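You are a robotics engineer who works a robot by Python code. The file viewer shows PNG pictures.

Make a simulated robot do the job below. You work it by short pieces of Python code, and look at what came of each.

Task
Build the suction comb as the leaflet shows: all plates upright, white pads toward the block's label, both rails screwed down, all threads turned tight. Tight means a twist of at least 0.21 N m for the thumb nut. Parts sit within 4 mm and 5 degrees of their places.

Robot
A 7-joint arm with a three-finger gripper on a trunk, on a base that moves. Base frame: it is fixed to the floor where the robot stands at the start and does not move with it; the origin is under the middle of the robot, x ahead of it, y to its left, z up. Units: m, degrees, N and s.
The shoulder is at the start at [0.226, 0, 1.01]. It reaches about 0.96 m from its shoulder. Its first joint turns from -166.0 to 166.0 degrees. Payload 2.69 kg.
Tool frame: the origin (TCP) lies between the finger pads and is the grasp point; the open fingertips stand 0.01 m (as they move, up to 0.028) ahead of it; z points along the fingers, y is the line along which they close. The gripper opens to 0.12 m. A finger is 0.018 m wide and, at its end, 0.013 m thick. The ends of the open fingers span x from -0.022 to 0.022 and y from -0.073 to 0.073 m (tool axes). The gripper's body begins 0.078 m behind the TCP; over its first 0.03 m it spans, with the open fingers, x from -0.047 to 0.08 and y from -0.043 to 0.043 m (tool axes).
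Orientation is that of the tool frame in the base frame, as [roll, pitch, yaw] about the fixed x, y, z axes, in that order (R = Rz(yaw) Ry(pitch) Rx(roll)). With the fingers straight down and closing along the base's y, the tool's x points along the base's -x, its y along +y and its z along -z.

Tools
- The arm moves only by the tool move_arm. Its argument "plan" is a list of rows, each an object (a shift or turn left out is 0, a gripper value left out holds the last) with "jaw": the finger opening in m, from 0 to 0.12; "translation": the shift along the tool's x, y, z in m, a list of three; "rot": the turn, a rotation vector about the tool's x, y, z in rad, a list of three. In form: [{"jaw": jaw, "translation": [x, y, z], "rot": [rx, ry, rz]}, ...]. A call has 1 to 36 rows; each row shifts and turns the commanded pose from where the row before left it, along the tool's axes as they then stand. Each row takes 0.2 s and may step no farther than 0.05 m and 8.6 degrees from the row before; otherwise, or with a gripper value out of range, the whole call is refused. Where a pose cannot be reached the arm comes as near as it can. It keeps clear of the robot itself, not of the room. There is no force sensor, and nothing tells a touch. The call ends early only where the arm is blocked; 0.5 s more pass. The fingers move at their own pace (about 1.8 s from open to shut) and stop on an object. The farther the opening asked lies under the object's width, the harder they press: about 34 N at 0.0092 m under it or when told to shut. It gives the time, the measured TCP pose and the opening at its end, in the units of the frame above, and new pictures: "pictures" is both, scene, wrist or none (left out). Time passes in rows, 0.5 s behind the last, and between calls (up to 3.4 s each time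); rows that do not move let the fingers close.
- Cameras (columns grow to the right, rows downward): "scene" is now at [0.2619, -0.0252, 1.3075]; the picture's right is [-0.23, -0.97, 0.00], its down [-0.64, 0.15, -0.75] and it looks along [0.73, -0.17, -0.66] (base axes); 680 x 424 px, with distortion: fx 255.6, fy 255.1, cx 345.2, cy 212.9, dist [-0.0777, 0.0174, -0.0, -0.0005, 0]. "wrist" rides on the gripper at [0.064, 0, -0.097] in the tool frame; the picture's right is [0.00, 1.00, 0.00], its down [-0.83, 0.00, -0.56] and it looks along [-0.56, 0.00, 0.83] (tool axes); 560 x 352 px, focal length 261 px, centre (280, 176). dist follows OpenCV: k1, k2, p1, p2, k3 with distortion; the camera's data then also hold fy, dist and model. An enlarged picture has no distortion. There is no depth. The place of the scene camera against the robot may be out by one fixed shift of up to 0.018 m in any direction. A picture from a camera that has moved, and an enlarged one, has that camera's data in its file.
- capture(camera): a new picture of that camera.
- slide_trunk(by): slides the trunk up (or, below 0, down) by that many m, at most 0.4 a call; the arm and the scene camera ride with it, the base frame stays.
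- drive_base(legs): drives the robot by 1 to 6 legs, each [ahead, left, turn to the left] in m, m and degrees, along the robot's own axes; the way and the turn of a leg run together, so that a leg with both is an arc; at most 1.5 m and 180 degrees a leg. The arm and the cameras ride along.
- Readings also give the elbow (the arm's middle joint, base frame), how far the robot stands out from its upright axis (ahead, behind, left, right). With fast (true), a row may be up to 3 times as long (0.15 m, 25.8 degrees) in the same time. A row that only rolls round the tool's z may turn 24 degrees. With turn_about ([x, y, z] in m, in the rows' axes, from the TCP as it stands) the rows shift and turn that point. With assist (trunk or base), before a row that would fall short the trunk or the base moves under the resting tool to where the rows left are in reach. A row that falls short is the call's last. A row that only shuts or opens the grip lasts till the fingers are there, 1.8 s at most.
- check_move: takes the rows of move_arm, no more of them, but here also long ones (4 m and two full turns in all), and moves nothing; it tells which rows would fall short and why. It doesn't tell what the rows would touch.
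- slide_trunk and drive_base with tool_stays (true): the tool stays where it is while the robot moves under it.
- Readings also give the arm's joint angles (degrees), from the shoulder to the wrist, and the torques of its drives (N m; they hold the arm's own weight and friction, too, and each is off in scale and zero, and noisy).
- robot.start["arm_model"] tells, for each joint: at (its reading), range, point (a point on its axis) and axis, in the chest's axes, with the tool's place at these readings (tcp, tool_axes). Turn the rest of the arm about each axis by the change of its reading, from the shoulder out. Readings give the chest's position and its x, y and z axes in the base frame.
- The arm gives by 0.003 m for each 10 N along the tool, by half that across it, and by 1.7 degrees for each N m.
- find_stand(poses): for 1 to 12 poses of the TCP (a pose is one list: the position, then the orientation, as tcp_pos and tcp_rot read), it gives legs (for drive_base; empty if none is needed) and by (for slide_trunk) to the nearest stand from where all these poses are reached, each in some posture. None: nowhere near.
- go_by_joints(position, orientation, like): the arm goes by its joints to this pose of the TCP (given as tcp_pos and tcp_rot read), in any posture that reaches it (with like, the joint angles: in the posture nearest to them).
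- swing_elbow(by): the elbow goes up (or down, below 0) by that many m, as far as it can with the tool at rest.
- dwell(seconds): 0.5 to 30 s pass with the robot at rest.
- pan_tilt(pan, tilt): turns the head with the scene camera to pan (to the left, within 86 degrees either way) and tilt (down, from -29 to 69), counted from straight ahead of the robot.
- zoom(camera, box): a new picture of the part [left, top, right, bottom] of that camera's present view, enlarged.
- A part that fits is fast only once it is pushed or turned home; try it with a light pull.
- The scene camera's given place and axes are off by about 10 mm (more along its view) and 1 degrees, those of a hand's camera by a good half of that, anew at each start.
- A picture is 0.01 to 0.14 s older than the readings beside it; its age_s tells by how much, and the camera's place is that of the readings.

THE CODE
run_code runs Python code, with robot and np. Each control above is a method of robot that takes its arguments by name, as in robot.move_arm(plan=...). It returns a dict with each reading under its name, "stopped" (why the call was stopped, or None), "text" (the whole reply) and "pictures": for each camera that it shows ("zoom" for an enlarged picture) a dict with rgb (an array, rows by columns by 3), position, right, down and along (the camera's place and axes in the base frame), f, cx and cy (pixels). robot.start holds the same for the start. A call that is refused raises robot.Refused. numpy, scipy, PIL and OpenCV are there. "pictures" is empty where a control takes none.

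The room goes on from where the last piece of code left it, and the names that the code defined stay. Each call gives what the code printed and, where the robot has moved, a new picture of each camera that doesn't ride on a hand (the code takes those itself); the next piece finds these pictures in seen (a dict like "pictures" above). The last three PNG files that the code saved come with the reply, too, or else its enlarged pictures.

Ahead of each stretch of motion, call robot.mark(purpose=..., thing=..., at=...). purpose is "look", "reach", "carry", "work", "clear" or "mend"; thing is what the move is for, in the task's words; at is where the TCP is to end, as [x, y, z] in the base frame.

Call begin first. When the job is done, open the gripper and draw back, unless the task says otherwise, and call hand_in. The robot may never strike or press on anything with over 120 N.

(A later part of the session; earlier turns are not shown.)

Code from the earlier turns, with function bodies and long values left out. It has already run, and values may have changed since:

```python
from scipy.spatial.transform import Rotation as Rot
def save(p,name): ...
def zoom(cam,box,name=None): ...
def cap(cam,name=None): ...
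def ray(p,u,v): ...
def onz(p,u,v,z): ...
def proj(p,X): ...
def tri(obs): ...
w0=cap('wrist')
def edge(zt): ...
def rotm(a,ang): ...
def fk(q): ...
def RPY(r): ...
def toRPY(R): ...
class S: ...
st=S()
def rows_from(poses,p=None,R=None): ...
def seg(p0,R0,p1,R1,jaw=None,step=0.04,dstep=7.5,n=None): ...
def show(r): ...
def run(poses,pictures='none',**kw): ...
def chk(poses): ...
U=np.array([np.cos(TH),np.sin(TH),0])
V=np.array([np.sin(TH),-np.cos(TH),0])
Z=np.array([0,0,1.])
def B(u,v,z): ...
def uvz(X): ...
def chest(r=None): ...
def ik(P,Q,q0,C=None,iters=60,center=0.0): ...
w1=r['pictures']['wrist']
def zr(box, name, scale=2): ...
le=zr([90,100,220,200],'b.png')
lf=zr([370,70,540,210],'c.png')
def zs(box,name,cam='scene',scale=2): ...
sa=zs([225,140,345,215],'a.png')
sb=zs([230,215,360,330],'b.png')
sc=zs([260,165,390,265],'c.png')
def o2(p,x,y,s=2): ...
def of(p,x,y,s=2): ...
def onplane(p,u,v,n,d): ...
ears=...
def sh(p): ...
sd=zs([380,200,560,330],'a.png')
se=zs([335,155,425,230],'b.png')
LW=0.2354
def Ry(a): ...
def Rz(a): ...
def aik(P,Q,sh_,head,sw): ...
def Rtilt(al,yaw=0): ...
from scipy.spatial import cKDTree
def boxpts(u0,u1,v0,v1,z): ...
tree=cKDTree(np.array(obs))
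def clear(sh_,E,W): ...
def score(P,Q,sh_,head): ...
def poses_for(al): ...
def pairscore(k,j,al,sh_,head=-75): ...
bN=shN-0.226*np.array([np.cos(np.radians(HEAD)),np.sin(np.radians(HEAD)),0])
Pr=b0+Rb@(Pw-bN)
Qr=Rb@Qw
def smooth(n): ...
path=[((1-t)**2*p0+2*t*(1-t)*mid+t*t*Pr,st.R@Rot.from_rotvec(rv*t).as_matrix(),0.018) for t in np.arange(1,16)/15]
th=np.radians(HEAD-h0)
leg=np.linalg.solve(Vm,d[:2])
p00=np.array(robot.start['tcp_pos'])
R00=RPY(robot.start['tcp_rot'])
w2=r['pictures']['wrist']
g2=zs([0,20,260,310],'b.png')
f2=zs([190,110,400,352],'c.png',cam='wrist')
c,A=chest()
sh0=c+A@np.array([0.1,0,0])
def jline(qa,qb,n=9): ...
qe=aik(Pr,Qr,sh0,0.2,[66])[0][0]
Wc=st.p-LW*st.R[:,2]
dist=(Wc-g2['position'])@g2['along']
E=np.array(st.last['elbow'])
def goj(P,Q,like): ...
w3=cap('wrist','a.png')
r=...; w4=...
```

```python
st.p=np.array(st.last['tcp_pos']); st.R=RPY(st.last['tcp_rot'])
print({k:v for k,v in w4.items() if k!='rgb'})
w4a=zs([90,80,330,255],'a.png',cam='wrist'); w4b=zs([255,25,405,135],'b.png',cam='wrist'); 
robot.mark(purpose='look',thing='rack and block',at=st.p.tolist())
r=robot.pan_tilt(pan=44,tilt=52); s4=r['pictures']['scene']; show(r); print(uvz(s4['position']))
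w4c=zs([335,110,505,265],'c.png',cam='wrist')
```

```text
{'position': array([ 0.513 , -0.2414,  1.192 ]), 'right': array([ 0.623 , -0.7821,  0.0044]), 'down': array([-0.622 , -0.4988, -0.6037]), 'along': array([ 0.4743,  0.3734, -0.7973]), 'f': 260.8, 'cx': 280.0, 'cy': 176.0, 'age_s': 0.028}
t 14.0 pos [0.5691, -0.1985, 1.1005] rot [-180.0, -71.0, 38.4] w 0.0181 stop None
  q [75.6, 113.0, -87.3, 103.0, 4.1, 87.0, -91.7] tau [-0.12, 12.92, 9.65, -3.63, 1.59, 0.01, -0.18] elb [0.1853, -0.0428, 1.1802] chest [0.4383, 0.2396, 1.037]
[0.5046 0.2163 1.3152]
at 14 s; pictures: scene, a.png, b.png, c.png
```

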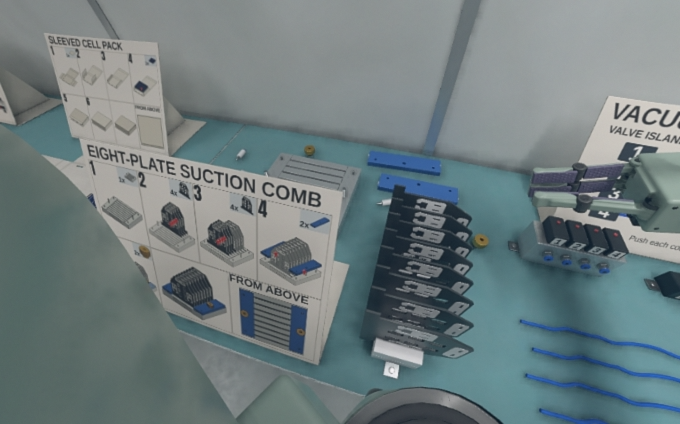

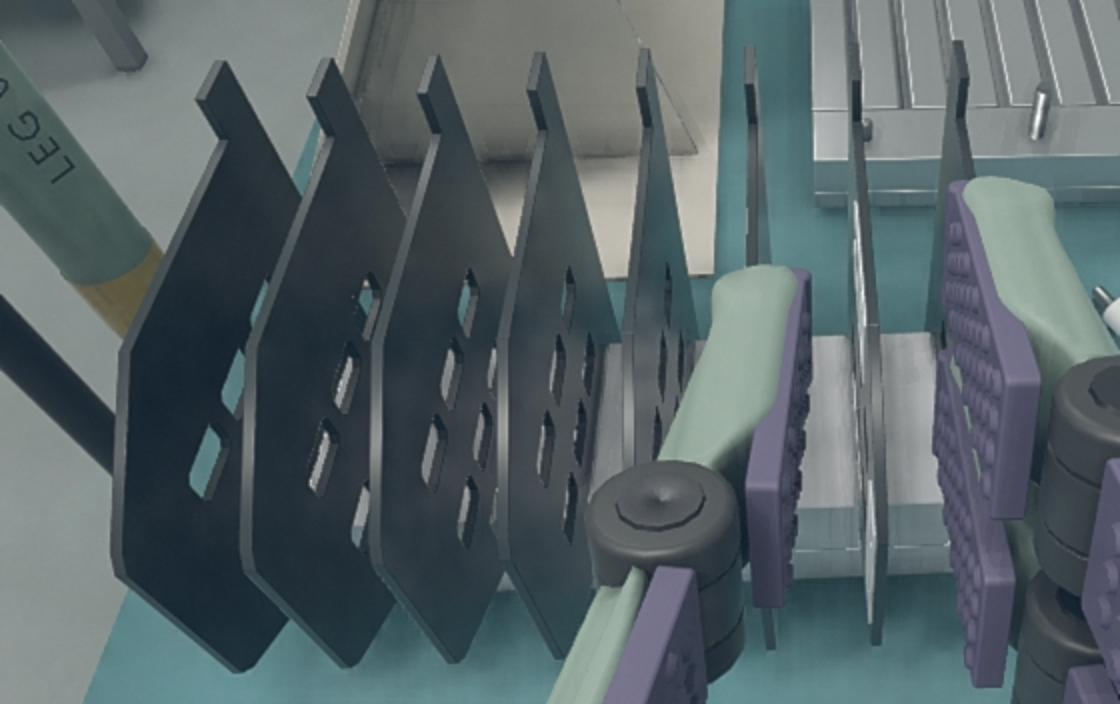

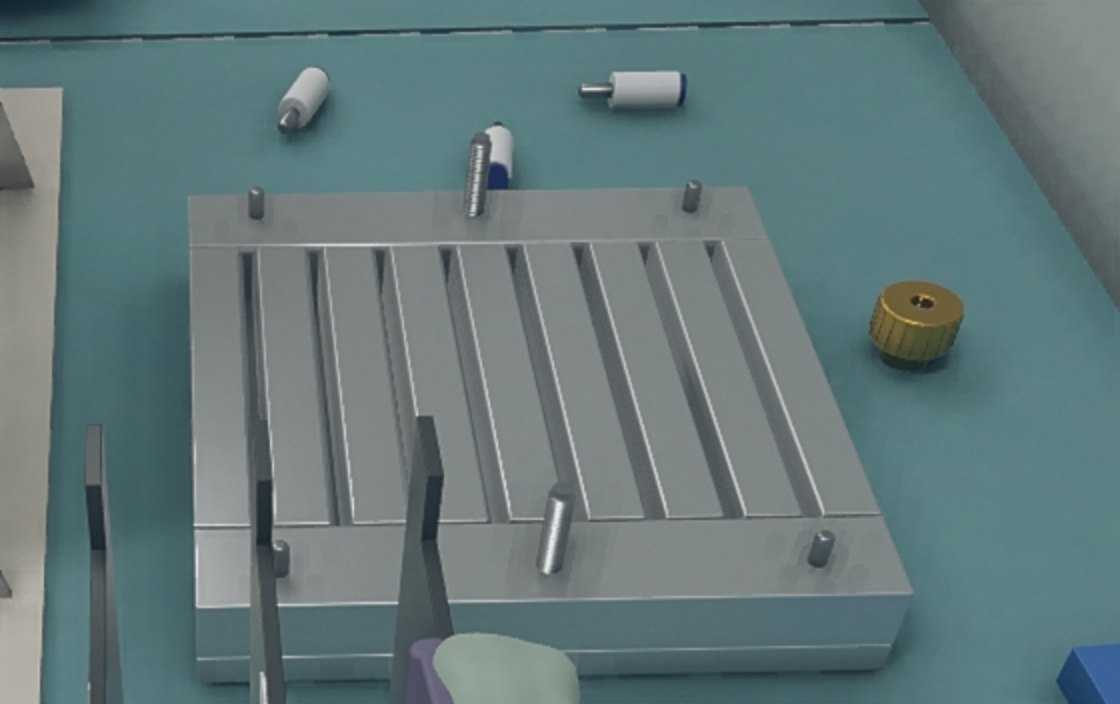

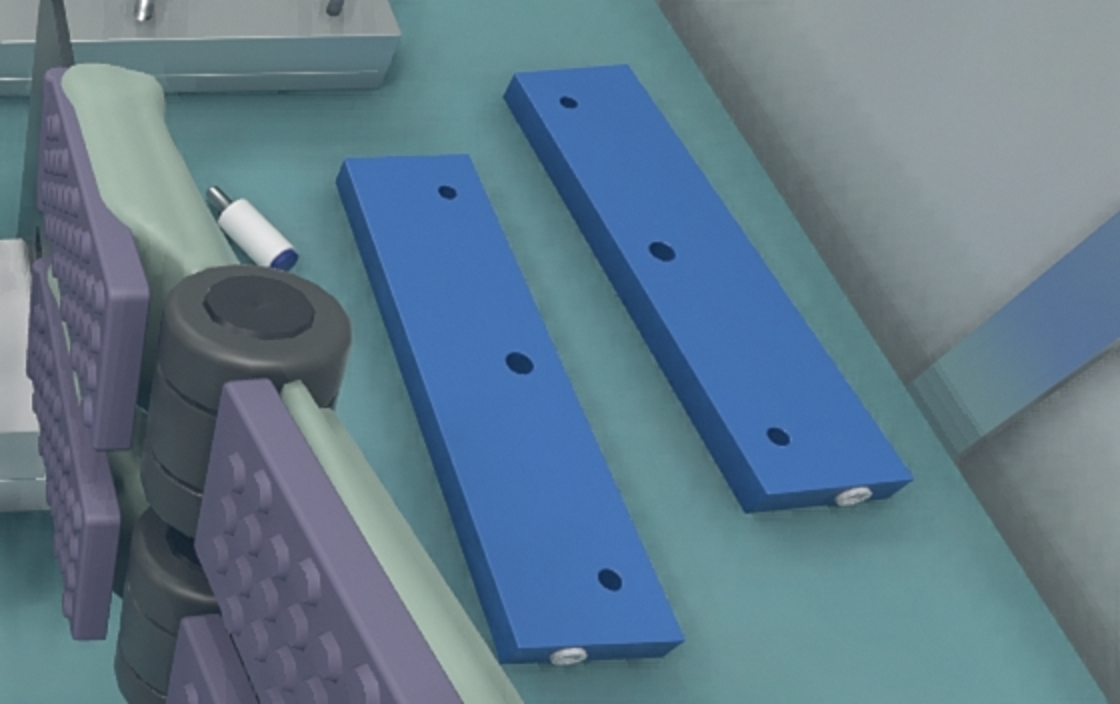

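```python
import time
s4a=zs([345,275,495,390],'a.png'); s4b=zs([365,170,500,290],'b.png'); s4c=zs([255,135,455,215],'c.png')
print(robot.capture(camera='wrist').keys())
```

```text
dict_keys(['stopped', 'text', 'taken', 'pictures'])
at 14 s; pictures: a.png, b.png, c.png
```

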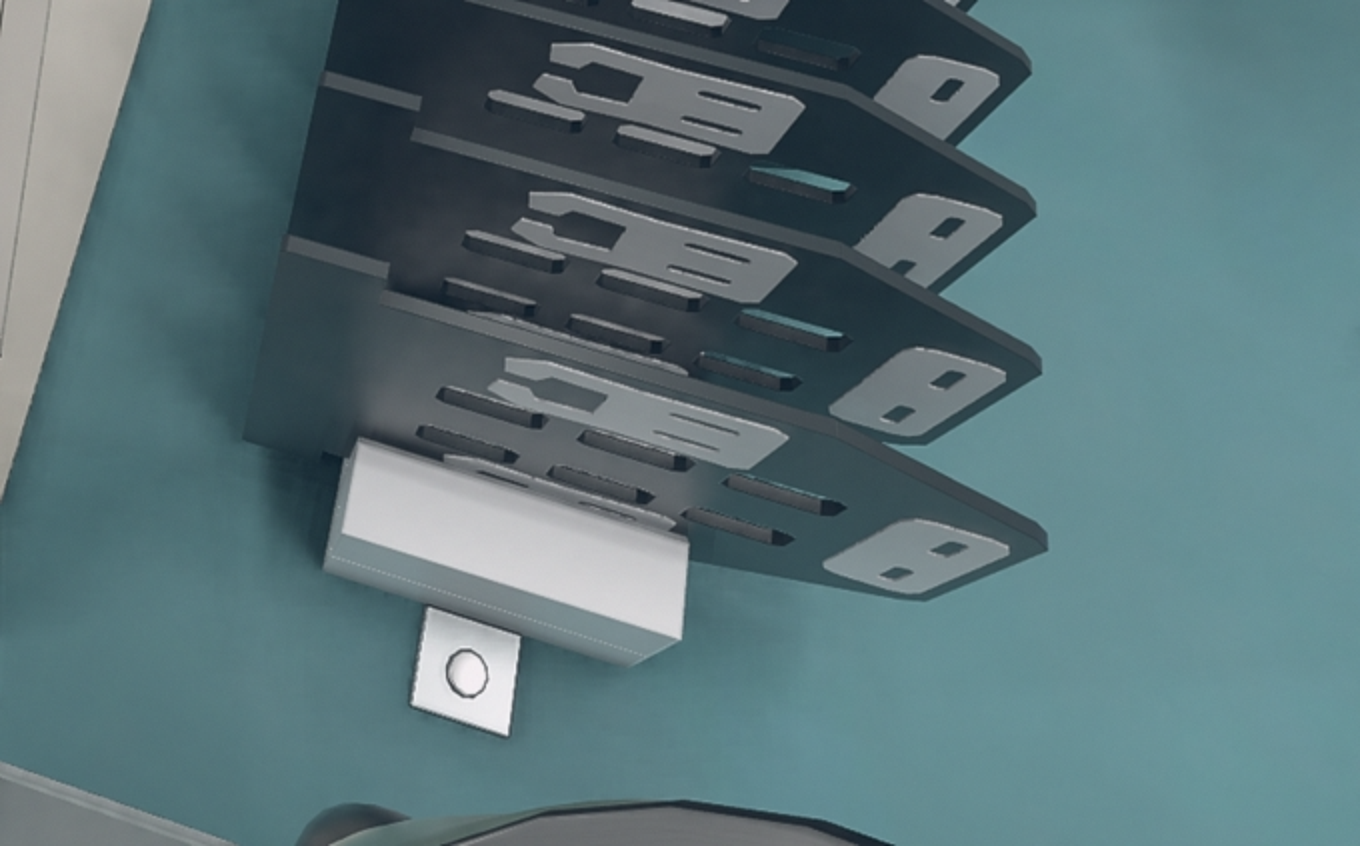

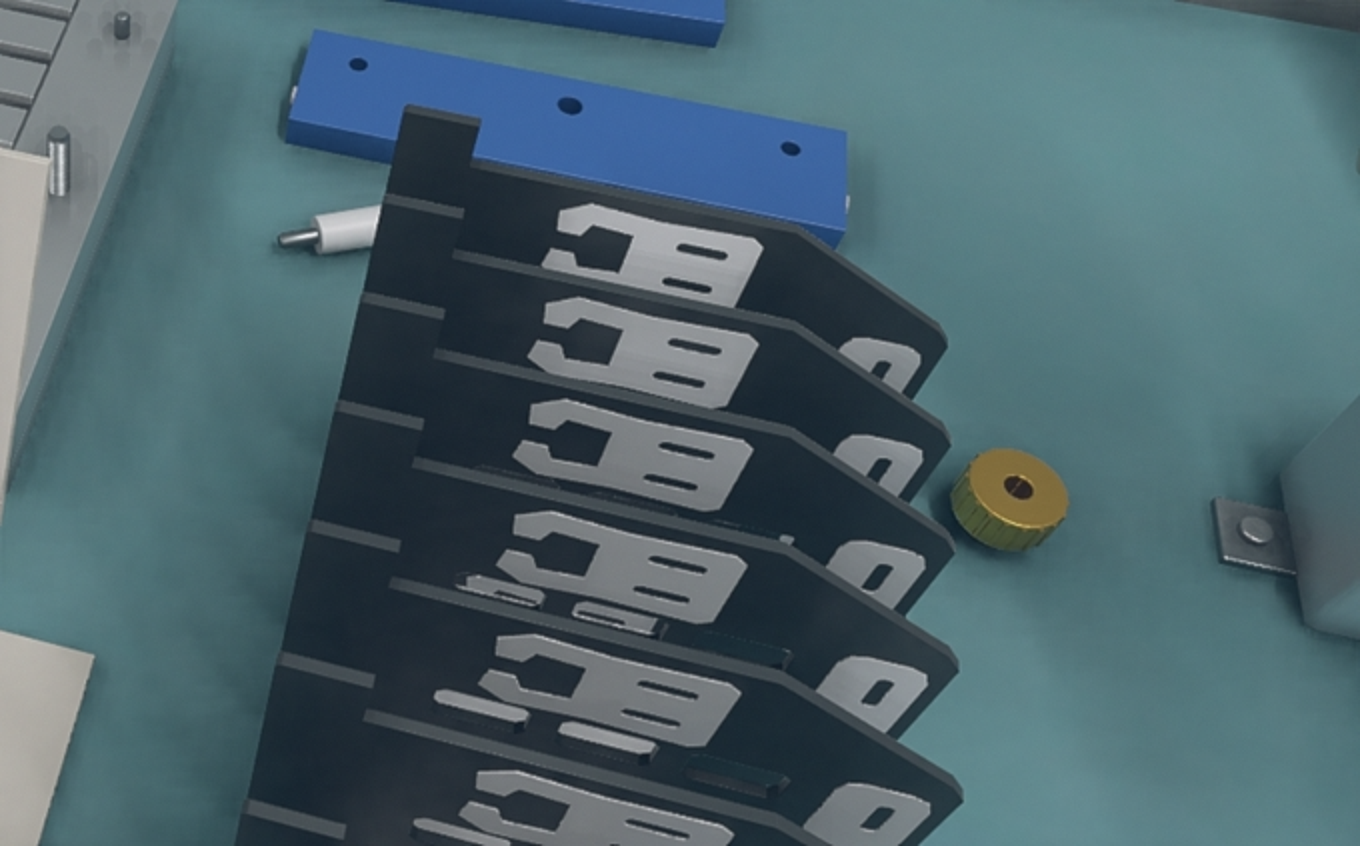

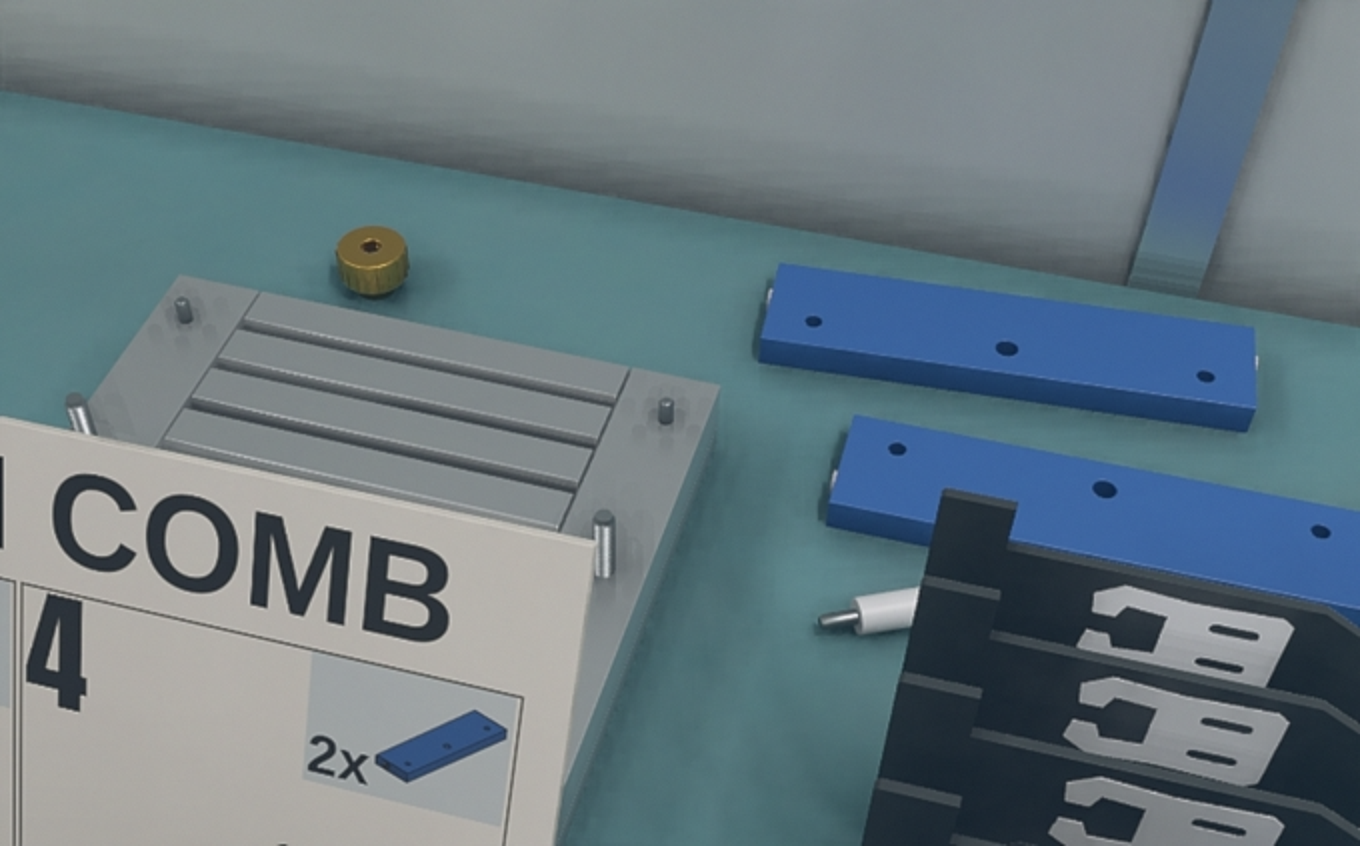

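```python
from scipy.optimize import least_squares
PRI={} # name:(init,sigma)
def par(n,v,s=None): PRI[n]=(np.atleast_1d(np.array(v,float)),None if s is None else np.broadcast_to(np.array(s,float),np.atleast_1d(v).shape))
par('he_t',[0,0,0],0.005); par('he_r',[0,0,0],0.01); par('pre',[0,0,0],[0.004,0.004,0.006])
par('zt',0.857); par('blk',[0.74,0.615,0.0]); par('bz',0.885); par('BL',0.114); par('BW',0.104); par('SL',0.0785); par('pu',0.1); par('pv',0.08); par('hs',0.028); par('hp',0.008); par('pitch',0.024,0.001); par('sw',0.005)
par('rack',[0.53,0.337,0.935,0.0]); par('rp',0.032); par('H',0.15); par('wf',0.077); par('hf',0.02); par('wb',0.062); par('hsh',0.105); par('wt',0.034); par('T',0.004)
par('railA',[0.474,0.715,0.0]); par('railB',[0.52,0.80,0.0]); par('RL',0.099); par('RW',0.025); par('RH',0.014); par('ro',0.01)
par('nutA',[0.32,0.59]); par('nutB',[0.79,0.76]); par('NH',0.02)
SHOT={}
def shot(n,kind,pre=False):
    SHOT[n]=(kind,pre)
    if kind=='w': par(n+'_t',[0,0,0],0.0005); par(n+'_r',[0,0,0],0.0025)
    else: par(n+'_t',[0,0,0],0.02); par(n+'_r',[0,0,0],0.025)
def rv2(r): return Rot.from_rotvec(r).as_matrix()
def camof(x,n,p):
    kind,pre=SHOT[n]; C=np.stack([p['right'],p['down'],p['along']],1); u_,_,vt=np.linalg.svd(C); C=u_@vt; o=np.array(p['position'],float)
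    if kind=='w': o=o+C@x['he_t']; C=C@rv2(x['he_r'])
    o=o+x[n+'_t']; C=rv2(x[n+'_r'])@C
    if pre and kind=='w':
        Rp=Rz(x['pre'][2]); c0=np.array([0.6,0,0]); o=Rp@(o-c0)+c0+np.r_[x['pre'][:2],0]; C=Rp@C
    q=dict(p); q['position']=o; q['right'],q['down'],q['along']=C.T; return q
def fr(u,v,yaw): 
    R=Rz(yaw); return B(u,v,0),R@U,R@V
def blk(x,a,b,h=0):
    o,uu,vv=fr(*x['blk']); return o+a*uu+b*vv+Z*(x['bz'][0]+h)
def plt_(x,k,a,h,t):
    r=x['rack']; o,uu,vv=fr(r[0],r[1],r[3]); return o+Z*(r[2]+a)-h*uu+vv*(k*x['rp'][0]+t*x['T'][0]/2)
def PP(k,name,t):
    def f(x):
        g=lambda n:x[n][0]
        a,h={'E0':(g('wf'),0),'E1':(g('wf'),g('hf')),'E2':(g('wb'),g('hf')),'S':(g('wb'),g('hsh')),'T':(g('wt'),g('H')),'t':(-g('wt'),g('H')),'e0':(-g('wf'),0)}[name]
        return plt_(x,k-1,a,h,t)
    return f
def BP(name,su,sv):
    def f(x):
        g=lambda n:x[n][0]
        if name=='c': return blk(x,su*g('BL'),sv*g('BW'))
        if name=='cb': return blk(x,su*g('BL'),sv*g('BW'),g('zt')-g('bz'))
        if name=='seam': return blk(x,su*g('SL'),sv*g('BW'))
        if name=='pin': return blk(x,su*g('pu'),sv*g('pv'),g('hp'))
        if name=='stud': return blk(x,su*g('pu'),0,g('hs'))
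        if name=='slot': return blk(x,su*g('SL'),(sv-4.5)*g('pitch'))
    return f
def RP(n,name,su=0,sv=0):
    sg=1 if n=='railA' else -1
    def f(x):
        g=lambda m:x[m][0]; o,uu,vv=fr(*x[n]); o=o+Z*(g('zt')+g('RH'))
        if name=='c': return o+uu*su*g('RL')+vv*sv*g('RW')
        if name=='b': return o+uu*su*g('RL')+vv*sv*g('RW')-Z*g('RH')
        if name=='h': return o+uu*su*g('pv')+vv*sg*g('ro')
    return f
def NP(n): return lambda x:B(*x[n],x['zt'][0]+x['NH'][0])
def FP(n,init):
    if n not in PRI: par(n,init)
    return lambda x:B(*x[n])
OBS=[]
def ob(n,p,f,xy,flip=False,s=2,sig=2.0):
    H_,W_=p['rgb'].shape[:2]; uv=np.array(xy,float)/s
    if flip: uv=np.array([W_,H_])-uv
    OBS.append((n,p,f,uv,sig/s))
shot('w4','w'); shot('s4','s'); shot('s1','s',True); shot('w1','w',True); shot('w2','w',True)
for nm,lst in {'E0':[(220,62),(328,59),(434,56),(540,53),(644,49),(750,46),None,(958,41)],'E1':[(202,100),(314,97),(424,94),(533,89),(642,86),(750,82),(856,81),(963,77)],'E2':[(221,140),(328,137),(435,133),(541,130),(646,127),(752,125),(857,122),(961,118)],'S':[(125,350),(251,346),(377,343),(504,340),(629,336),None,(874,327)],'T':[(119,570),(247,566),(377,563),(503,560)],'t':[(240,672),(348,667),(454,662),(559,658),None,(771,648),(876,644)]}.items():
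    for k,xy in enumerate(lst):
        if xy: ob('w4',w4a,PP(k+1,nm,0),xy,sig=4 if nm in 'STt' else 2)
for f,xy in [(BP('c',1,-1),(188,197)),(BP('c',1,1),(747,186)),(BP('c',-1,1),(912,592)),(BP('c',-1,-1),(195,607)),(BP('seam',1,-1),(190,247)),(BP('seam',1,1),(767,239)),(BP('seam',-1,1),(880,515)),(BP('seam',-1,-1),(194,525)),(BP('pin',1,-1),(256,190)),(BP('pin',1,1),(694,184)),(BP('pin',-1,1),(824,537)),(BP('stud',1,0),(481,137)),(BP('stud',-1,0),(562,490)),(BP('slot',1,1),(248,247)),(BP('slot',1,4),(448,244)),(BP('slot',1,8),(712,240)),(BP('slot',-1,8),(811,516)),(BP('slot',-1,4),(499,521)),(BP('slot',-1,2),(342,523)),(BP('cb',-1,-1),(199,682)),(BP('cb',-1,1),(884,667)),(NP('nutB'),(922,301)),(PP(6,'E0',0),(95,425)),(PP(8,'E0',0),(426,417)),(PP(8,'E1',0),(434,476)),(PP(6,'E1',0),(95,485))]: ob('w4',w4b,f,xy)
for f,xy in [(RP('railA','c',1,-1),(344,159)),(RP('railA','c',1,1),(469,154)),(RP('railA','c',-1,1),(684,640)),(RP('railA','c',-1,-1),(514,648)),(RP('railA','h',1),(447,192)),(RP('railA','h',0),(519,363)),(RP('railA','h',-1),(610,579)),(RP('railA','b',1,-1),(337,184)),(RP('railB','c',1,-1),(515,73)),(RP('railB','c',1,1),(627,64)),(RP('railB','c',-1,1),(913,479)),(RP('railB','c',-1,-1),(765,495)),(RP('railB','h',1),(568,102)),(RP('railB','h',0),(662,251)),(RP('railB','h',-1),(778,437)),(RP('railB','b',1,-1),(504,98)),(RP('railB','b',-1,-1),(746,513))]: ob('w4',w4c,f,xy)
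for f,xy in [(BP('c',1,1),(180,276)),(BP('c',-1,1),(719,386)),(BP('seam',1,1),(259,293)),(BP('seam',-1,1),(631,369)),(BP('pin',1,1),(181,302)),(BP('pin',-1,1),(667,402)),(BP('stud',1,0),(76,400)),(BP('stud',-1,0),(603,517)),(NP('nutB'),(371,246)),(RP('railB','c',1,1),(779,264)),(RP('railB','c',-1,1),(1254,327)),(RP('railB','c',-1,-1),(1253,408)),(RP('railB','c',1,-1),(760,338)),(RP('railB','b',1,-1),(759,362)),(RP('railB','b',-1,-1),(1248,431)),(RP('railB','h',1),(813,321)),(RP('railB','h',0),(1006,348)),(RP('railB','h',-1),(1206,376)),(RP('railA','h',1),(897,449)),(RP('railA','h',0),(1104,489)),(RP('railA','h',-1),(1320,531)),(RP('railA','c',1,1),(853,416))]: ob('s4',s4c,f,xy)
for f,xy in [(PP(8,'E0',1),(406,104)),(PP(8,'E0',-1),(405,112)),(PP(8,'E1',1),(481,119)),(PP(7,'E0',-1),(385,204)),(PP(7,'E1',-1),(463,219)),(PP(7,'E2',-1),(453,260)),(PP(6,'E0',-1),(361,303)),(PP(6,'E1',-1),(443,320)),(PP(5,'E0',-1),(336,412)),(PP(5,'E1',-1),(421,431)),(PP(4,'E0',-1),(309,532)),(PP(4,'E1',-1),(399,552)),(PP(4,'E1',1),(401,540)),(PP(3,'E0',-1),(278,665)),(PP(3,'E1',-1),(373,688)),(PP(3,'E1',1),(376,675)),(PP(3,'E2',-1),(363,722)),(NP('nutA'),(1018,487)),(PP(8,'S',1),(803,227)),(PP(7,'S',1),(799,322)),(PP(8,'T',-1),(947,345)),(PP(7,'T',-1),(951,444)),(PP(6,'T',-1),(955,551)),(PP(5,'T',-1),(959,668)),(PP(4,'T',-1),(963,797))]: ob('s4',s4b,f,xy)
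scr=FP('screw',[0.46,0.30,0.86]); rtr=FP('rtr',[0.42,0.31,0.905]); rtl=FP('rtl',[0.5,0.31,0.905]); rbr=FP('rbr',[0.42,0.31,0.857]); lfc=FP('lfc',[0.56,0.48,0.858])
for f,xy in [(PP(1,'E0',1),(287,235)),(PP(1,'E0',-1),(284,250)),(PP(1,'E1',1),(390,264)),(PP(1,'E1',-1),(387,278)),(PP(1,'E2',-1),(379,304)),(PP(1,'e0',-1),(243,438)),(PP(1,'S',1),(843,421)),(PP(1,'T',-1),(1048,548)),(PP(1,'t',-1),(926,601)),(PP(2,'E0',-1),(321,84)),(PP(2,'E1',-1),(419,110)),(PP(2,'E2',-1),(411,141)),(PP(2,'T',-1),(1042,372)),(PP(3,'T',-1),(1036,213)),(scr,(467,673)),(rtr,(682,639)),(rtl,(342,534)),(rbr,(632,666))]: ob('s4',s4a,f,xy)
ob('s4',s4b,lfc,(94,655)); ob('w4',w4a,lfc,(713,272))
for f,xy in [(PP(1,'E0',-1),(274,142)),(PP(1,'E1',-1),(324,170)),(PP(1,'E2',-1),(338,218)),(PP(1,'S',-1),(584,381)),(PP(1,'T',-1),(767,567)),(PP(1,'t',-1),(788,716)),(scr,(479,720)),(rtr,(585,672)),(rtl,(384,519)),(rbr,(614,768))]: ob('s1',sb,f,xy,sig=3)
for k,e in enumerate(ears[1:]): ob('s1',sc,PP(k+2,'E0',-1),(e[1]*2,e[2]*2))
for k,xy in [('E1',(702,109)),('E2',(706,160)),('S',(968,267)),('T',(1121,431)),('t',(1098,615))]: ob('s1',sc,PP(8,k,-1),xy,sig=3)
for f,xy in [(BP('c',1,1),(668,188)),(BP('c',-1,1),(1235,424)),(BP('seam',1,-1),(185,538)),(BP('seam',1,1),(745,222)),(BP('seam',-1,1),(1136,384)),(BP('seam',-1,-1),(589,763)),(BP('pin',1,1),(637,207)),(BP('pin',1,-1),(203,439)),(BP('pin',-1,-1),(718,711)),(BP('stud',1,0),(417,262)),(BP('stud',-1,0),(934,497)),(NP('nutB'),(927,207))]: ob('s1',sa,f,xy)
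for f,xy in [(RP('railB','h',1),(371,223)),(RP('railB','h',0),(615,303)),(RP('railB','h',-1),(878,391)),(RP('railA','h',1),(379,384)),(RP('railA','h',0),(634,488)),(RP('railA','h',-1),(914,602)),(RP('railB','c',-1,-1),(927,442)),(RP('railB','b',-1,-1),(920,481)),(RP('railA','c',-1,1),(1012,602)),(RP('railB','c',1,1),(374,151))]: ob('s1',se,f,xy)
ob('s1',sd,NP('nutA'),(227,297))
for f,xy in [(scr,(535,627)),(rbr,(633,625)),(rtr,(681,477)),(PP(1,'t',-1),(803,456)),(PP(1,'T',-1),(877,255)),(PP(1,'E0',-1),(395,88)),(PP(8,'E0',-1),(191,40))]: ob('w1',lf,f,xy,flip=True,sig=3)
for f,xy in [(PP(1,'E0',1),(568,635)),(PP(1,'E1',1),(507,644)),(PP(1,'T',1),(127,604)),(rtl,(470,400)),(lfc,(649,601))][:3]: ob('w2',f2,f,xy,sig=3)
X={}
def solve(verbose=True,thr=4):
    names=list(PRI); sizes=[len(PRI[n][0]) for n in names]; idx=np.r_[0,np.cumsum(sizes)]
    v0=np.concatenate([X.get(n,PRI[n][0]) for n in names])
    un=lambda v:{n:v[idx[i]:idx[i+1]] for i,n in enumerate(names)}
    def res(v):
        x=un(v); out=[]; cc={}
        for n,p,f,uv,sig in OBS:
            k=(n,id(p))
            if k not in cc: cc[k]=camof(x,n,p)
            out.append((proj(cc[k],f(x))[0]-uv)/sig)
        for n in names:
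            if PRI[n][1] is not None: out.append((x[n]-PRI[n][0])/PRI[n][1])
            else: out.append((x[n]-PRI[n][0])/0.2)
        return np.concatenate(out)
    s=least_squares(res,v0,loss='soft_l1',f_scale=1.5,x_scale=0.001,max_nfev=40); X.update(un(s.x))
    sd_=un(np.sqrt(np.diag(np.linalg.inv(s.jac.T@s.jac)))); r=s.fun[:2*len(OBS)].reshape(-1,2)
    print('rms',np.sqrt((r**2).mean()))
    if verbose:
        for n in names: print(n,X[n],'+-',sd_[n])
    for i,o in enumerate(OBS):
        if np.linalg.norm(r[i])>thr: print('out',i,o[0],o[3]*2,r[i]*o[4]*2)
t0=time.time(); solve(); print(time.time()-t0)
```

```text
rms 0.5291655380316158
he_t [-0.0032 -0.0072 -0.0095] +- [0.0035 0.0015 0.0031]
he_r [-0.0021 -0.0049  0.0017] +- [0.0026 0.0032 0.0038]
pre [ 0.0001 -0.0014  0.0023] +- [0.0019 0.0036 0.0047]
zt [0.8514] +- [0.0026]
blk [0.726  0.6113 0.0041] +- [0.0042 0.005  0.0049]
bz [0.8816] +- [0.0023]
BL [0.1139] +- [0.0012]
BW [0.1042] +- [0.001]
SL [0.0783] +- [0.0008]
pu [0.0995] +- [0.001]
pv [0.0795] +- [0.0008]
hs [0.0275] +- [0.0004]
hp [0.0095] +- [0.0003]
pitch [0.0238] +- [0.0003]
sw [0.005] +- [0.2]
rack [0.5115 0.3306 0.9341 0.0198] +- [0.0026 0.0032 0.0021 0.0048]
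rp [0.0318] +- [0.0003]
H [0.1483] +- [0.0014]
wf [0.0765] +- [0.0008]
hf [0.0189] +- [0.0002]
wb [0.0619] +- [0.0007]
hsh [0.1019] +- [0.001]
wt [0.0324] +- [0.0005]
T [0.0029] +- [0.0002]
railA [0.4615 0.712  0.02  ] +- [0.0024 0.0052 0.0055]
railB [0.5107 0.8016 0.0852] +- [0.0028 0.006  0.0054]
RL [0.0992] +- [0.001]
RW [0.0249] +- [0.0003]
RH [0.0126] +- [0.0005]
ro [0.0102] +- [0.0003]
nutA [0.3107 0.5889] +- [0.002  0.0042]
nutB [0.7783 0.7669] +- [0.0048 0.0063]
NH [0.021] +- [0.001]
w4_t [-0.  0.  0.] +- [0.0005 0.0005 0.0005]
w4_r [-0.0002 -0.0002 -0.0002] +- [0.0023 0.0022 0.0024]
s4_t [ 0.011  -0.0086  0.0132] +- [0.0033 0.0028 0.0037]
s4_r [-0.0022 -0.0017 -0.0055] +- [0.0015 0.0013 0.0048]
s1_t [ 0.0097 -0.0055  0.0147] +- [0.0033 0.0024 0.0036]
s1_r [-0.0012 -0.0013 -0.0036] +- [0.0015 0.0012 0.0047]
w1_t [-0.0001 -0.     -0.0001] +- [0.0005 0.0005 0.0005]
w1_r [ 0.0006 -0.0001 -0.0012] +- [0.0024 0.0023 0.0024]
w2_t [ 0.0001 -0.      0.    ] +- [0.0005 0.0005 0.0005]
w2_r [-0.0005 -0.0004  0.0008] +- [0.0024 0.0025 0.0025]
screw [0.4488 0.297  0.8547] +- [0.0023 0.0032 0.0024]
rtr [0.4119 0.3101 0.9011] +- [0.0021 0.0031 0.0023]
rtl [0.4856 0.3082 0.9007] +- [0.0025 0.0032 0.0026]
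rbr [0.4116 0.3102 0.8509] +- [0.0021 0.0031 0.0025]
lfc [0.5689 0.4605 0.8533] +- [0.0029 0.0038 0.0028]
27.003417491912842
at 14 s; pictures: none, as the robot has not moved
```

```python
par('pitch',0.024,0.00003); par('rp',0.032,0.0001); par('pv',0.08,0.0002); par('pu',0.1,0.0003)
# nominal camera in tool frame
CT=np.array([0.064,0,-0.097]); 
C_=np.stack([w4['right'],w4['down'],w4['along']],1); Rt=RPY(st.last['tcp_rot']); print(Rt.T@C_, Rt.T@(w4['position']-np.array(st.last['tcp_pos'])))
C_=np.stack([w1['right'],w1['down'],w1['along']],1); Rt=RPY([-179.7, 31.9, 135.1]); print(Rt.T@C_, Rt.T@(w1['position']-np.array([0.5482, 0.4205, 1.0013])))
C_=np.stack([w0['right'],w0['down'],w0['along']],1); Rt=R00; print(Rt.T@C_, Rt.T@(w0['position']-p00))
```

```text
[[ 0.005  -0.8304 -0.5573]
 [ 0.9999  0.0046  0.002 ]
 [ 0.0009 -0.5573  0.8303]] [ 0.0634 -0.001  -0.0966]
[[ 0.0046 -0.8306 -0.5568]
 [ 1.      0.0032  0.0035]
 [-0.0012 -0.5568  0.8307]] [ 0.0633 -0.0006 -0.0974]
[[ 0.0043 -0.83   -0.5578]
 [ 1.      0.0034  0.0026]
 [-0.0003 -0.5578  0.83  ]] [ 0.0652 -0.0001 -0.0984]
at 14 s; pictures: none, as the robot has not moved
```

```python
RTC=np.array([[0.0046,-0.8303,-0.5573],[1,0.0037,0.0027],[-0.0002,-0.5573,0.8303]]); u_,_,vt=np.linalg.svd(RTC); RTC=u_@vt
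CT=np.array([0.064,-0.0003,-0.0973])
def intool(p):
    q=dict(p); q['position']=CT.copy(); q['right'],q['down'],q['along']=RTC.T; return q
shot('tool','w'); par('tool_t',[0,0,0],0.0003); par('tool_r',[0,0,0],0.0005)
par('zo',0.01,0.001); par('z18',0.027,0.002); par('xo',0.022,0.001); par('xi',0.004,0.001); par('xs',0.009,0.001); par('yo',0.06,0.001); par('y18',0.009,0.001)
le_t,lf_t,f2_t,w1_t=intool(le),intool(lf),intool(f2),intool(w1)
def TP(xn,xs_,yn,ys_,zn): return lambda x:np.array([xs_*x[xn][0],ys_*x[yn][0],x[zn][0]])
nO=len(OBS)
ob('tool',le_t,TP('xi',1,'yo',1,'zo'),(532,552),flip=True,sig=8); ob('tool',le_t,TP('xo',-1,'yo',1,'zo'),(622,280),flip=True,sig=8); ob('tool',le_t,TP('xi',-1,'yo',1,'zo'),(565,467),flip=True,sig=8)
ob('tool',lf_t,TP('xs',-1,'yo',-1,'zo'),(236,445),flip=True,sig=6); ob('tool',lf_t,TP('xs',1,'yo',-1,'zo'),(279,598),flip=True,sig=6)
ob('tool',w1_t,TP('xo',1,'yo',1,'zo'),(141,211),flip=True,s=1,sig=1.5)
ob('tool',f2_t,TP('xs',1,'y18',-1,'z18'),(493,107),sig=3); ob('tool',f2_t,TP('xo',1,'y18',1,'z18'),(594,45),sig=3); ob('tool',f2_t,TP('xi',-1,'y18',1,'z18'),(586,167),sig=3)
solve()
for o in OBS[nO:]: print(o[3]*2,(proj(camof(X,o[0],o[1]),o[2](X))[0]-o[3])*2)
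```

```text
rms 0.5206830223395877
he_t [-0.0039 -0.0083 -0.0101] +- [0.0006 0.0007 0.0016]
he_r [-0.0024 -0.0054  0.0003] +- [0.0024 0.0028 0.0026]
pre [0.0008 0.0009 0.0026] +- [0.0016 0.0017 0.0047]
zt [0.8504] +- [0.0016]
blk [0.7291 0.6107 0.0056] +- [0.0015 0.0018 0.0038]
bz [0.8807] +- [0.0015]
BL [0.1145] +- [0.0004]
BW [0.1048] +- [0.0003]
SL [0.0787] +- [0.0003]
pu [0.1] +- [0.0002]
pv [0.08] +- [0.0002]
hs [0.0276] +- [0.0004]
hp [0.0095] +- [0.0003]
pitch [0.024] +- [0.]
sw [0.005] +- [0.2]
rack [0.5129 0.3289 0.9337 0.0214] +- [0.0015 0.0011 0.0014 0.0037]
rp [0.032] +- [0.0001]
H [0.1489] +- [0.0004]
wf [0.0768] +- [0.0004]
hf [0.0189] +- [0.0002]
wb [0.0622] +- [0.0004]
hsh [0.1024] +- [0.0003]
wt [0.0325] +- [0.0003]
T [0.0029] +- [0.0002]
railA [0.4634 0.7124 0.0216] +- [0.0015 0.0012 0.0045]
railB [0.513  0.8024 0.0868] +- [0.0017 0.0014 0.0043]
RL [0.0997] +- [0.0003]
RW [0.025] +- [0.0002]
RH [0.0126] +- [0.0005]
ro [0.0103] +- [0.0003]
nutA [0.3116 0.5889] +- [0.0014 0.0013]
nutB [0.782  0.7671] +- [0.0021 0.0023]
NH [0.0211] +- [0.001]
w4_t [-0. -0. -0.] +- [0.0005 0.0005 0.0005]
w4_r [-0.0001 -0.0002 -0.0003] +- [0.0022 0.0022 0.0024]
s4_t [ 0.0106 -0.0061  0.0147] +- [0.0017 0.0013 0.0015]
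s4_r [-0.0022 -0.0018 -0.0038] +- [0.0014 0.0013 0.0038]
s1_t [ 0.0083 -0.0041  0.0162] +- [0.0014 0.0016 0.0016]
s1_r [-0.0013 -0.0013 -0.0022] +- [0.0013 0.0012 0.0037]
w1_t [-0.0001  0.0001 -0.0001] +- [0.0005 0.0005 0.0005]
w1_r [ 0.0007 -0.0002 -0.0008] +- [0.0021 0.0022 0.0021]
w2_t [ 0.0001 -0.0001  0.0001] +- [0.0005 0.0005 0.0005]
w2_r [-0.001  -0.0006  0.0007] +- [0.0024 0.0024 0.0024]
screw [0.45   0.2951 0.8542] +- [0.0016 0.0011 0.0016]
rtr [0.4129 0.3084 0.9007] +- [0.0015 0.0011 0.0016]
rtl [0.487  0.3064 0.9002] +- [0.0015 0.0012 0.002 ]
rbr [0.4126 0.3085 0.8504] +- [0.0015 0.0011 0.0016]
lfc [0.5709 0.4593 0.8524] +- [0.0015 0.0014 0.0019]
tool_t [ 0. -0.  0.] +- [0.0003 0.0003 0.0003]
tool_r [0. 0. 0.] +- [0.0005 0.0005 0.0005]
zo [0.0094] +- [0.0009]
z18 [0.0272] +- [0.0011]
xo [0.0221] +- [0.0005]
xi [0.0039] +- [0.0004]
xs [0.0094] +- [0.0004]
yo [0.0605] +- [0.0007]
y18 [0.0092] +- [0.0003]
[588. 152.] [-2.4277 -1.3108]
[498. 424.] [-2.476  -2.1802]
[555. 237.] [1.6578 0.7491]
[884. 259.] [ 0.1415 -0.658 ]
[841. 106.] [0.5804 0.6987]
[838. 282.] [ 0.87   -0.1566]
[493. 107.] [-0.0693  0.1639]
[594.  45.] [-0.3827  0.0498]
[586. 167.] [0.0457 0.0007]
at 14 s; pictures: none, as the robot has not moved
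```

```python
s4d=zs([505,140,680,285],'a.png')
```

```text
at 14 s; pictures: a.png
```

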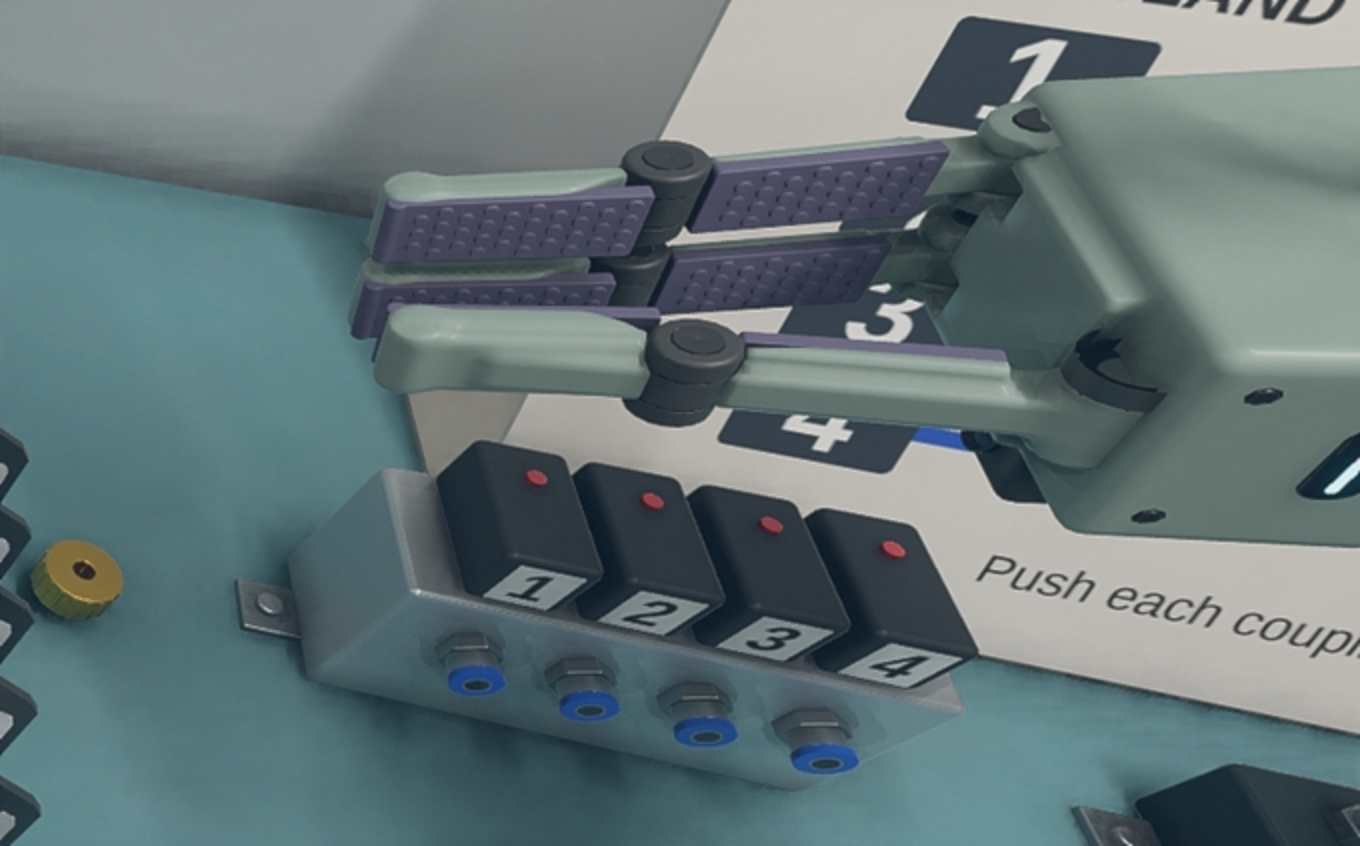

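```python
c4=camof(X,'s4',s4d); c1=camof(X,'s1',sd)
for nm,a,b in [('led1',(537,478),(640,262)),('led4',(893,549),(1019,420)),('body TFL',(415,591),(490,355)),('body TFR',(963,708),(1070,621)),('port1',(478,684),(541,472)),('port4',(826,763),(912,653)),('sol1 front left',(503,561),(562,325))]:
    P,e=tri([o2(c4,*a),o2(c1,*b)]); print(nm,uvz(P),e)
# hand outline in g2, on tool plane y=0
gc=dict(g2); gc['position']=g2['position']+X['s1_t']; Cg=rv2(X['s1_r'])@np.stack([g2['right'],g2['down'],g2['along']],1); gc['right'],gc['down'],gc['along']=Cg.T
Pg,Qg=path[7][0],path[7][1]
for nm,xy,y in [('black box lo',(573,562),0),('black box hi',(573,495),0),('black top',(540,445),0),('flange -x',(528,420),0),('j7 -x',(537,355),0),('j7 +x',(260,355),0),('wrist +x',(195,110),-0.02),('wrist top',(290,28),-0.02),('cam tip',(42,528),0),('cam low',(133,600),-0.01),('cam in',(217,553),-0.01),('body',(545,615),-0.04),('body',(385,648),-0.04),('body',(348,505),-0.04)]:
    n=Qg[:,1]; P=onplane(*o2(gc,*xy),n,Pg@n+y); print(nm,Qg.T@(P-Pg))
```

```text
led1 [0.1906 0.6177 0.9453] [0.0003, 0.0003]
led4 [0.0824 0.6204 0.9451] [0.0004, 0.0004]
body TFL [0.2184 0.58   0.9152] [0.0001, 0.0001]
body TFR [0.0522 0.5834 0.9163] [0.0002, 0.0002]
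port1 [0.1896 0.5616 0.8953] [0.0002, 0.0002]
port4 [0.0809 0.5647 0.8942] [0.0004, 0.0004]
sol1 front left [0.2027 0.584  0.9372] [0.0007, 0.0007]
black box lo [-0.0501  0.     -0.0841]
black box hi [-0.0487  0.     -0.1191]
black top [-0.0356  0.     -0.1434]
flange -x [-0.0313 -0.     -0.1544]
j7 -x [-0.0339  0.     -0.181 ]
j7 +x [ 0.0389  0.     -0.1761]
wrist +x [ 0.0459 -0.02   -0.2432]
wrist top [ 0.0278 -0.02   -0.2665]
cam tip [ 0.0862  0.     -0.1233]
cam low [ 0.0745 -0.01   -0.1021]
cam in [ 0.0562 -0.01   -0.1152]
body [-0.0234 -0.04   -0.0882]
body [ 0.0253 -0.04   -0.0883]
body [ 0.0306 -0.04   -0.145 ]
at 14 s; pictures: none, as the robot has not moved
```

```python
from scipy.interpolate import PchipInterpolator
g=lambda n:float(X[n][0])
GD=0.015; GZ=0.0125
def grasp_pose(k,al):
    G=plt_(X,k-1,0,g('H')-GD,0); Q=Rtilt(al,np.degrees(X['rack'][3])); return G-GZ*Q[:,2],Q
SD=0.019
def place_pose(j,al,up=0):
    G=blk(X,0,(j-4.5)*0.024,g('H')-GD-SD+up); Q=Rtilt(al-90,np.degrees(X['blk'][2])); return G-GZ*Q[:,2],Q
def spline(keys,step=0.04,dstep=7.5,ease=True,jaw=None,nmin=1):
    """keys: list of (P,Q); smooth path through them"""
    P=np.array([k[0] for k in keys]); R0=keys[0][1]
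    rv=[np.zeros(3)]
    for k in keys[1:]:
        r=Rot.from_matrix(R0.T@k[1]).as_rotvec(); a=np.linalg.norm(r)
        if a>1e-6:
            alt=r*(a-2*np.pi)/a
            if np.linalg.norm(alt-rv[-1])<np.linalg.norm(r-rv[-1]): r=alt
        rv.append(r)
    rv=np.array(rv); Y=np.c_[uvz(P),rv]
    d=np.maximum(np.linalg.norm(np.diff(P,axis=0),axis=1)/step,np.degrees(np.linalg.norm(np.diff(rv,axis=0),axis=1))/dstep); t=np.r_[0,np.cumsum(np.maximum(d,0.3))]
    f=PchipInterpolator(t,Y); tt=np.linspace(0,t[-1],600); y=f(tt)
    ds=np.maximum(np.linalg.norm(np.diff(y[:,:3],axis=0),axis=1)/step,np.degrees(np.linalg.norm(np.diff(y[:,3:],axis=0),axis=1))/dstep); s=np.r_[0,np.cumsum(ds)]
    L=s[-1]
    if ease and L>1.0:
        n=int(np.ceil(L+1.0)); w=np.ones(n); w[0]=0.55; w[-1]=0.45
    else: n=max(nmin,int(np.ceil(L))); w=np.ones(n)
    y=f(np.interp(np.cumsum(w)/w.sum()*L,s,tt)); y[-1]=Y[-1]
    return [(B(*a[:3]),R0@rv2(a[3:]),jaw) for a in y]
def plate_pts(n=0.008):
    o=[(-g('wf'),0),(g('wf'),0),(g('wf'),g('hf')),(g('wb'),g('hf')),(g('wb'),g('hsh')),(g('wt'),g('H')),(-g('wt'),g('H')),(-g('wb'),g('hsh')),(-g('wb'),g('hf')),(-g('wf'),g('hf')),(-g('wf'),0)]
    o=np.array(o); return o,np.concatenate([np.linspace(a,b,int(np.linalg.norm(b-a)/n)+2)[:-1] for a,b in zip(o[:-1],o[1:])])
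def held(al):
    # plate (a,h) -> tool frame
    a=np.radians(90-al); ea=np.array([np.cos(a),0,-np.sin(a)]); eh=-np.array([np.sin(a),0,np.cos(a)])
    return lambda ah:np.array([0,0,GZ])+np.outer(ah[:,0],ea)+np.outer(ah[:,1]-(g('H')-GD),eh)
P_,Q_=grasp_pose(8,73); print(uvz(P_+held(73)(plate_pts()[0])@Q_.T)[:3])
def env(rack=(),placed=()):
    o=[B(u,0.272+0.15*t,0.852+0.265*t) for u in np.arange(0.572,0.93,0.006) for t in np.linspace(0,1,45)]
    o+=boxpts(0.06,0.203,0.584,0.63,0.945)+boxpts(0.05,0.218,0.58,0.64,0.915)+boxpts(-0.3,1.0,0.25,0.85,0.856)
    o+=[blk(X,a,b) for a in np.arange(-0.114,0.115,0.005) for b in np.arange(-0.105,0.106,0.005)]
    o+=[blk(X,a,0,h) for a in (-.1,.1) for h in np.arange(0,0.028,0.003)]+[blk(X,a,b,0.0095) for a in (-.1,.1) for b in (-.08,.08)]
    o+=[B(a,b,0.901) for a in np.arange(0.413,0.492,0.005) for b in np.arange(0.307,0.58,0.005)]
    pp=plate_pts()[1]
    for k in rack: o+=[plt_(X,k-1,a,h,0) for a,h in pp]
    for j in placed: o+=[blk(X,a,(j-4.5)*0.024,h-SD) for a,h in pp]
    return cKDTree(np.array(o))
def sim(path,q0=None,tr=None,hold=None,pr=True):
    q=np.array(st.last['joint angles'] if q0 is None else q0,float); c,A=chest(); s_=c+A@np.array([0.1,0,0]); t=np.linspace(0,1,15)[:,None]; worst=0
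    for P,Q,_ in path:
        q,e,pts=ik(P,Q,q,(c,A)); E,W=pts[3],pts[5]; worst=max(worst,e)
        if pr:
            ca=min(tr.query(s_+(E-s_)*t)[0].min()-0.06,tr.query(E+(W-E)*t)[0].min()-0.048); ch=tr.query(W+(P-0.1*Q[:,2]-W)*t)[0].min()-0.05
            cp=tr.query(P+hold@Q.T)[0].min() if hold is not None else 0
            print(uvz(P),'%4.0f'%np.degrees(np.arctan2(Q[:,2]@U,-Q[2,2])),np.round(q).astype(int),'e%.4f'%e,'elb',np.round(uvz(E),2),'arm %.3f hand %.3f part %.3f'%(ca,ch,cp))
    return q,worst
def carry_keys(k,j,al,up=0.031):
    P0,Q0=grasp_pose(k,al); P1,Q1=place_pose(j,al,up); a,b=uvz(P0),uvz(P1); yw=np.degrees(X['blk'][2])
    vm=max(b[1]-0.01,0.5)
    return [(P0,Q0),(P0+Z*0.05,Q0),(B(a[0]+0.03,a[1]+0.5*(vm-a[1]),1.05),Rtilt(al-28,yw)),(B(0.50,vm-0.005,1.085),Rtilt(al-62,yw)),(B(0.63,b[1]-0.003,1.075),Rtilt(al-86,yw)),(B(b[0]-0.02,b[1],b[2]+0.012),Q1),(P1,Q1)]
tr=env(range(1,8))
Pg,Qg=grasp_pose(8,73)
ap=spline([(st.p,st.R),(Pg-0.055*Qg[:,2]+Z*0.03,Qg),(Pg-0.045*Qg[:,2],Qg),(Pg,Qg)])
q,_=sim(ap,tr=tr); print()
cp=spline(carry_keys(8,8,73)); q,_=sim(cp,q,tr,held(73)(plate_pts()[1]))
```

```text
[[0.5177 0.5528 0.8569]
 [0.5177 0.5528 1.0105]
 [0.4988 0.5532 1.0105]]
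[0.3087 0.5272 1.0843]   71 [ 74 112 -89 102   3  87 -93] e0.0000 elb [0.11 0.16 1.17] arm 0.089 hand 0.131 part 0.000
[0.3105 0.5421 1.0533]   72 [ 70 109 -93 101   1  86 -95] e0.0000 elb [0.1  0.18 1.15] arm 0.089 hand 0.096 part 0.000
[0.314  0.5526 1.0208]   73 [ 68 106 -96 100  -2  84 -97] e0.0000 elb [0.1  0.2  1.13] arm 0.089 hand 0.061 part 0.000
[0.3187 0.557  0.9871]   73 [ 66 104 -99 101  -4  83 -99] e0.0000 elb [0.09 0.21 1.12] arm 0.065 hand 0.029 part 0.000
[0.3267 0.5569 0.9537]   73 [  65  101 -101  102   -6   80 -101] e0.0000 elb [0.09 0.21 1.1 ] arm 0.033 hand 0.002 part 0.000
[0.3565 0.5563 0.9386]   73 [  65  100 -102  106   -7   75 -101] e0.0000 elb [0.09 0.21 1.09] arm 0.019 hand -0.003 part 0.000
[0.3719 0.556  0.9374]   73 [  64  100 -102  108   -7   73 -101] e0.0000 elb [0.09 0.21 1.09] arm 0.018 hand -0.000 part 0.000

[0.3719 0.556  0.9582]   73 [  65  102 -100  109   -6   73  -99] e0.0000 elb [0.09 0.21 1.11] arm 0.037 hand 0.018 part 0.006
[0.3723 0.5571 0.9959]   73 [ 66 105 -97 108  -3  75 -97] e0.0000 elb [0.09 0.21 1.13] arm 0.076 hand 0.053 part 0.017
[0.3784 0.5735 1.0194]   66 [ 63 111 -94 107  -4  74 -93] e0.0000 elb [0.11 0.22 1.16] arm 0.089 hand 0.084 part 0.023
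[0.3853 0.5902 1.0316]   59 [ 61 116 -93 105  -5  73 -90] e0.0000 elb [0.12 0.24 1.2 ] arm 0.089 hand 0.101 part 0.024
[0.3932 0.6063 1.0413]   52 [ 57 121 -92 103  -7  73 -87] e0.0000 elb [0.14 0.25 1.22] arm 0.089 hand 0.117 part 0.032
[0.4027 0.6214 1.0507]   44 [ 54 124 -90 100 -12  73 -82] e0.0000 elb [0.16 0.27 1.24] arm 0.088 hand 0.130 part 0.045
[0.4164 0.636  1.061 ]   37 [ 50 124 -87  98 -20  75 -73] e0.0000 elb [0.16 0.29 1.24] arm 0.087 hand 0.143 part 0.055
[0.4345 0.6507 1.0707]   30 [ 44 124 -84  95 -28  79 -65] e0.0000 elb [0.18 0.32 1.24] arm 0.083 hand 0.158 part 0.057
[0.4562 0.664  1.0787]   23 [ 37 124 -82  93 -36  83 -58] e0.0000 elb [0.19 0.35 1.24] arm 0.080 hand 0.175 part 0.059
[0.4808 0.6746 1.0838]   16 [ 30 124 -81  90 -43  87 -51] e0.0000 elb [0.22 0.38 1.24] arm 0.074 hand 0.183 part 0.062
[0.5077 0.6811 1.0849]    9 [ 22 124 -81  88 -49  92 -45] e0.0000 elb [0.25 0.41 1.24] arm 0.069 hand 0.186 part 0.063
[0.5378 0.685  1.0836]    2 [ 14 124 -82  85 -55  98 -40] e0.0000 elb [0.28 0.44 1.24] arm 0.064 hand 0.189 part 0.064
[0.5726 0.6881 1.0811]   -5 [  4 124 -85  81 -60 103 -36] e0.0000 elb [0.32 0.46 1.24] arm 0.059 hand 0.197 part 0.053
[0.6102 0.6906 1.0774]  -11 [ -6 124 -89  77 -63 107 -34] e0.0000 elb [0.37 0.48 1.24] arm 0.056 hand 0.212 part 0.042
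[0.6475 0.6926 1.072 ]  -14 [-14 124 -93  71 -65 110 -32] e0.0000 elb [0.41 0.49 1.23] arm 0.053 hand 0.225 part 0.035
[0.6839 0.6941 1.062 ]  -16 [-22 122 -97  66 -66 111 -31] e0.0000 elb [0.45 0.5  1.22] arm 0.047 hand 0.225 part 0.025
[0.719  0.6947 1.0478]  -17 [-28 120 -99  61 -68 112 -30] e0.0000 elb [0.49 0.5  1.21] arm 0.040 hand 0.213 part 0.015
[0.7333 0.6947 1.0386]  -17 [ -31  119 -100   59  -69  111  -30] e0.0000 elb [0.5  0.5  1.21] arm 0.036 hand 0.201 part 0.012
at 14 s; pictures: none, as the robot has not moved
```

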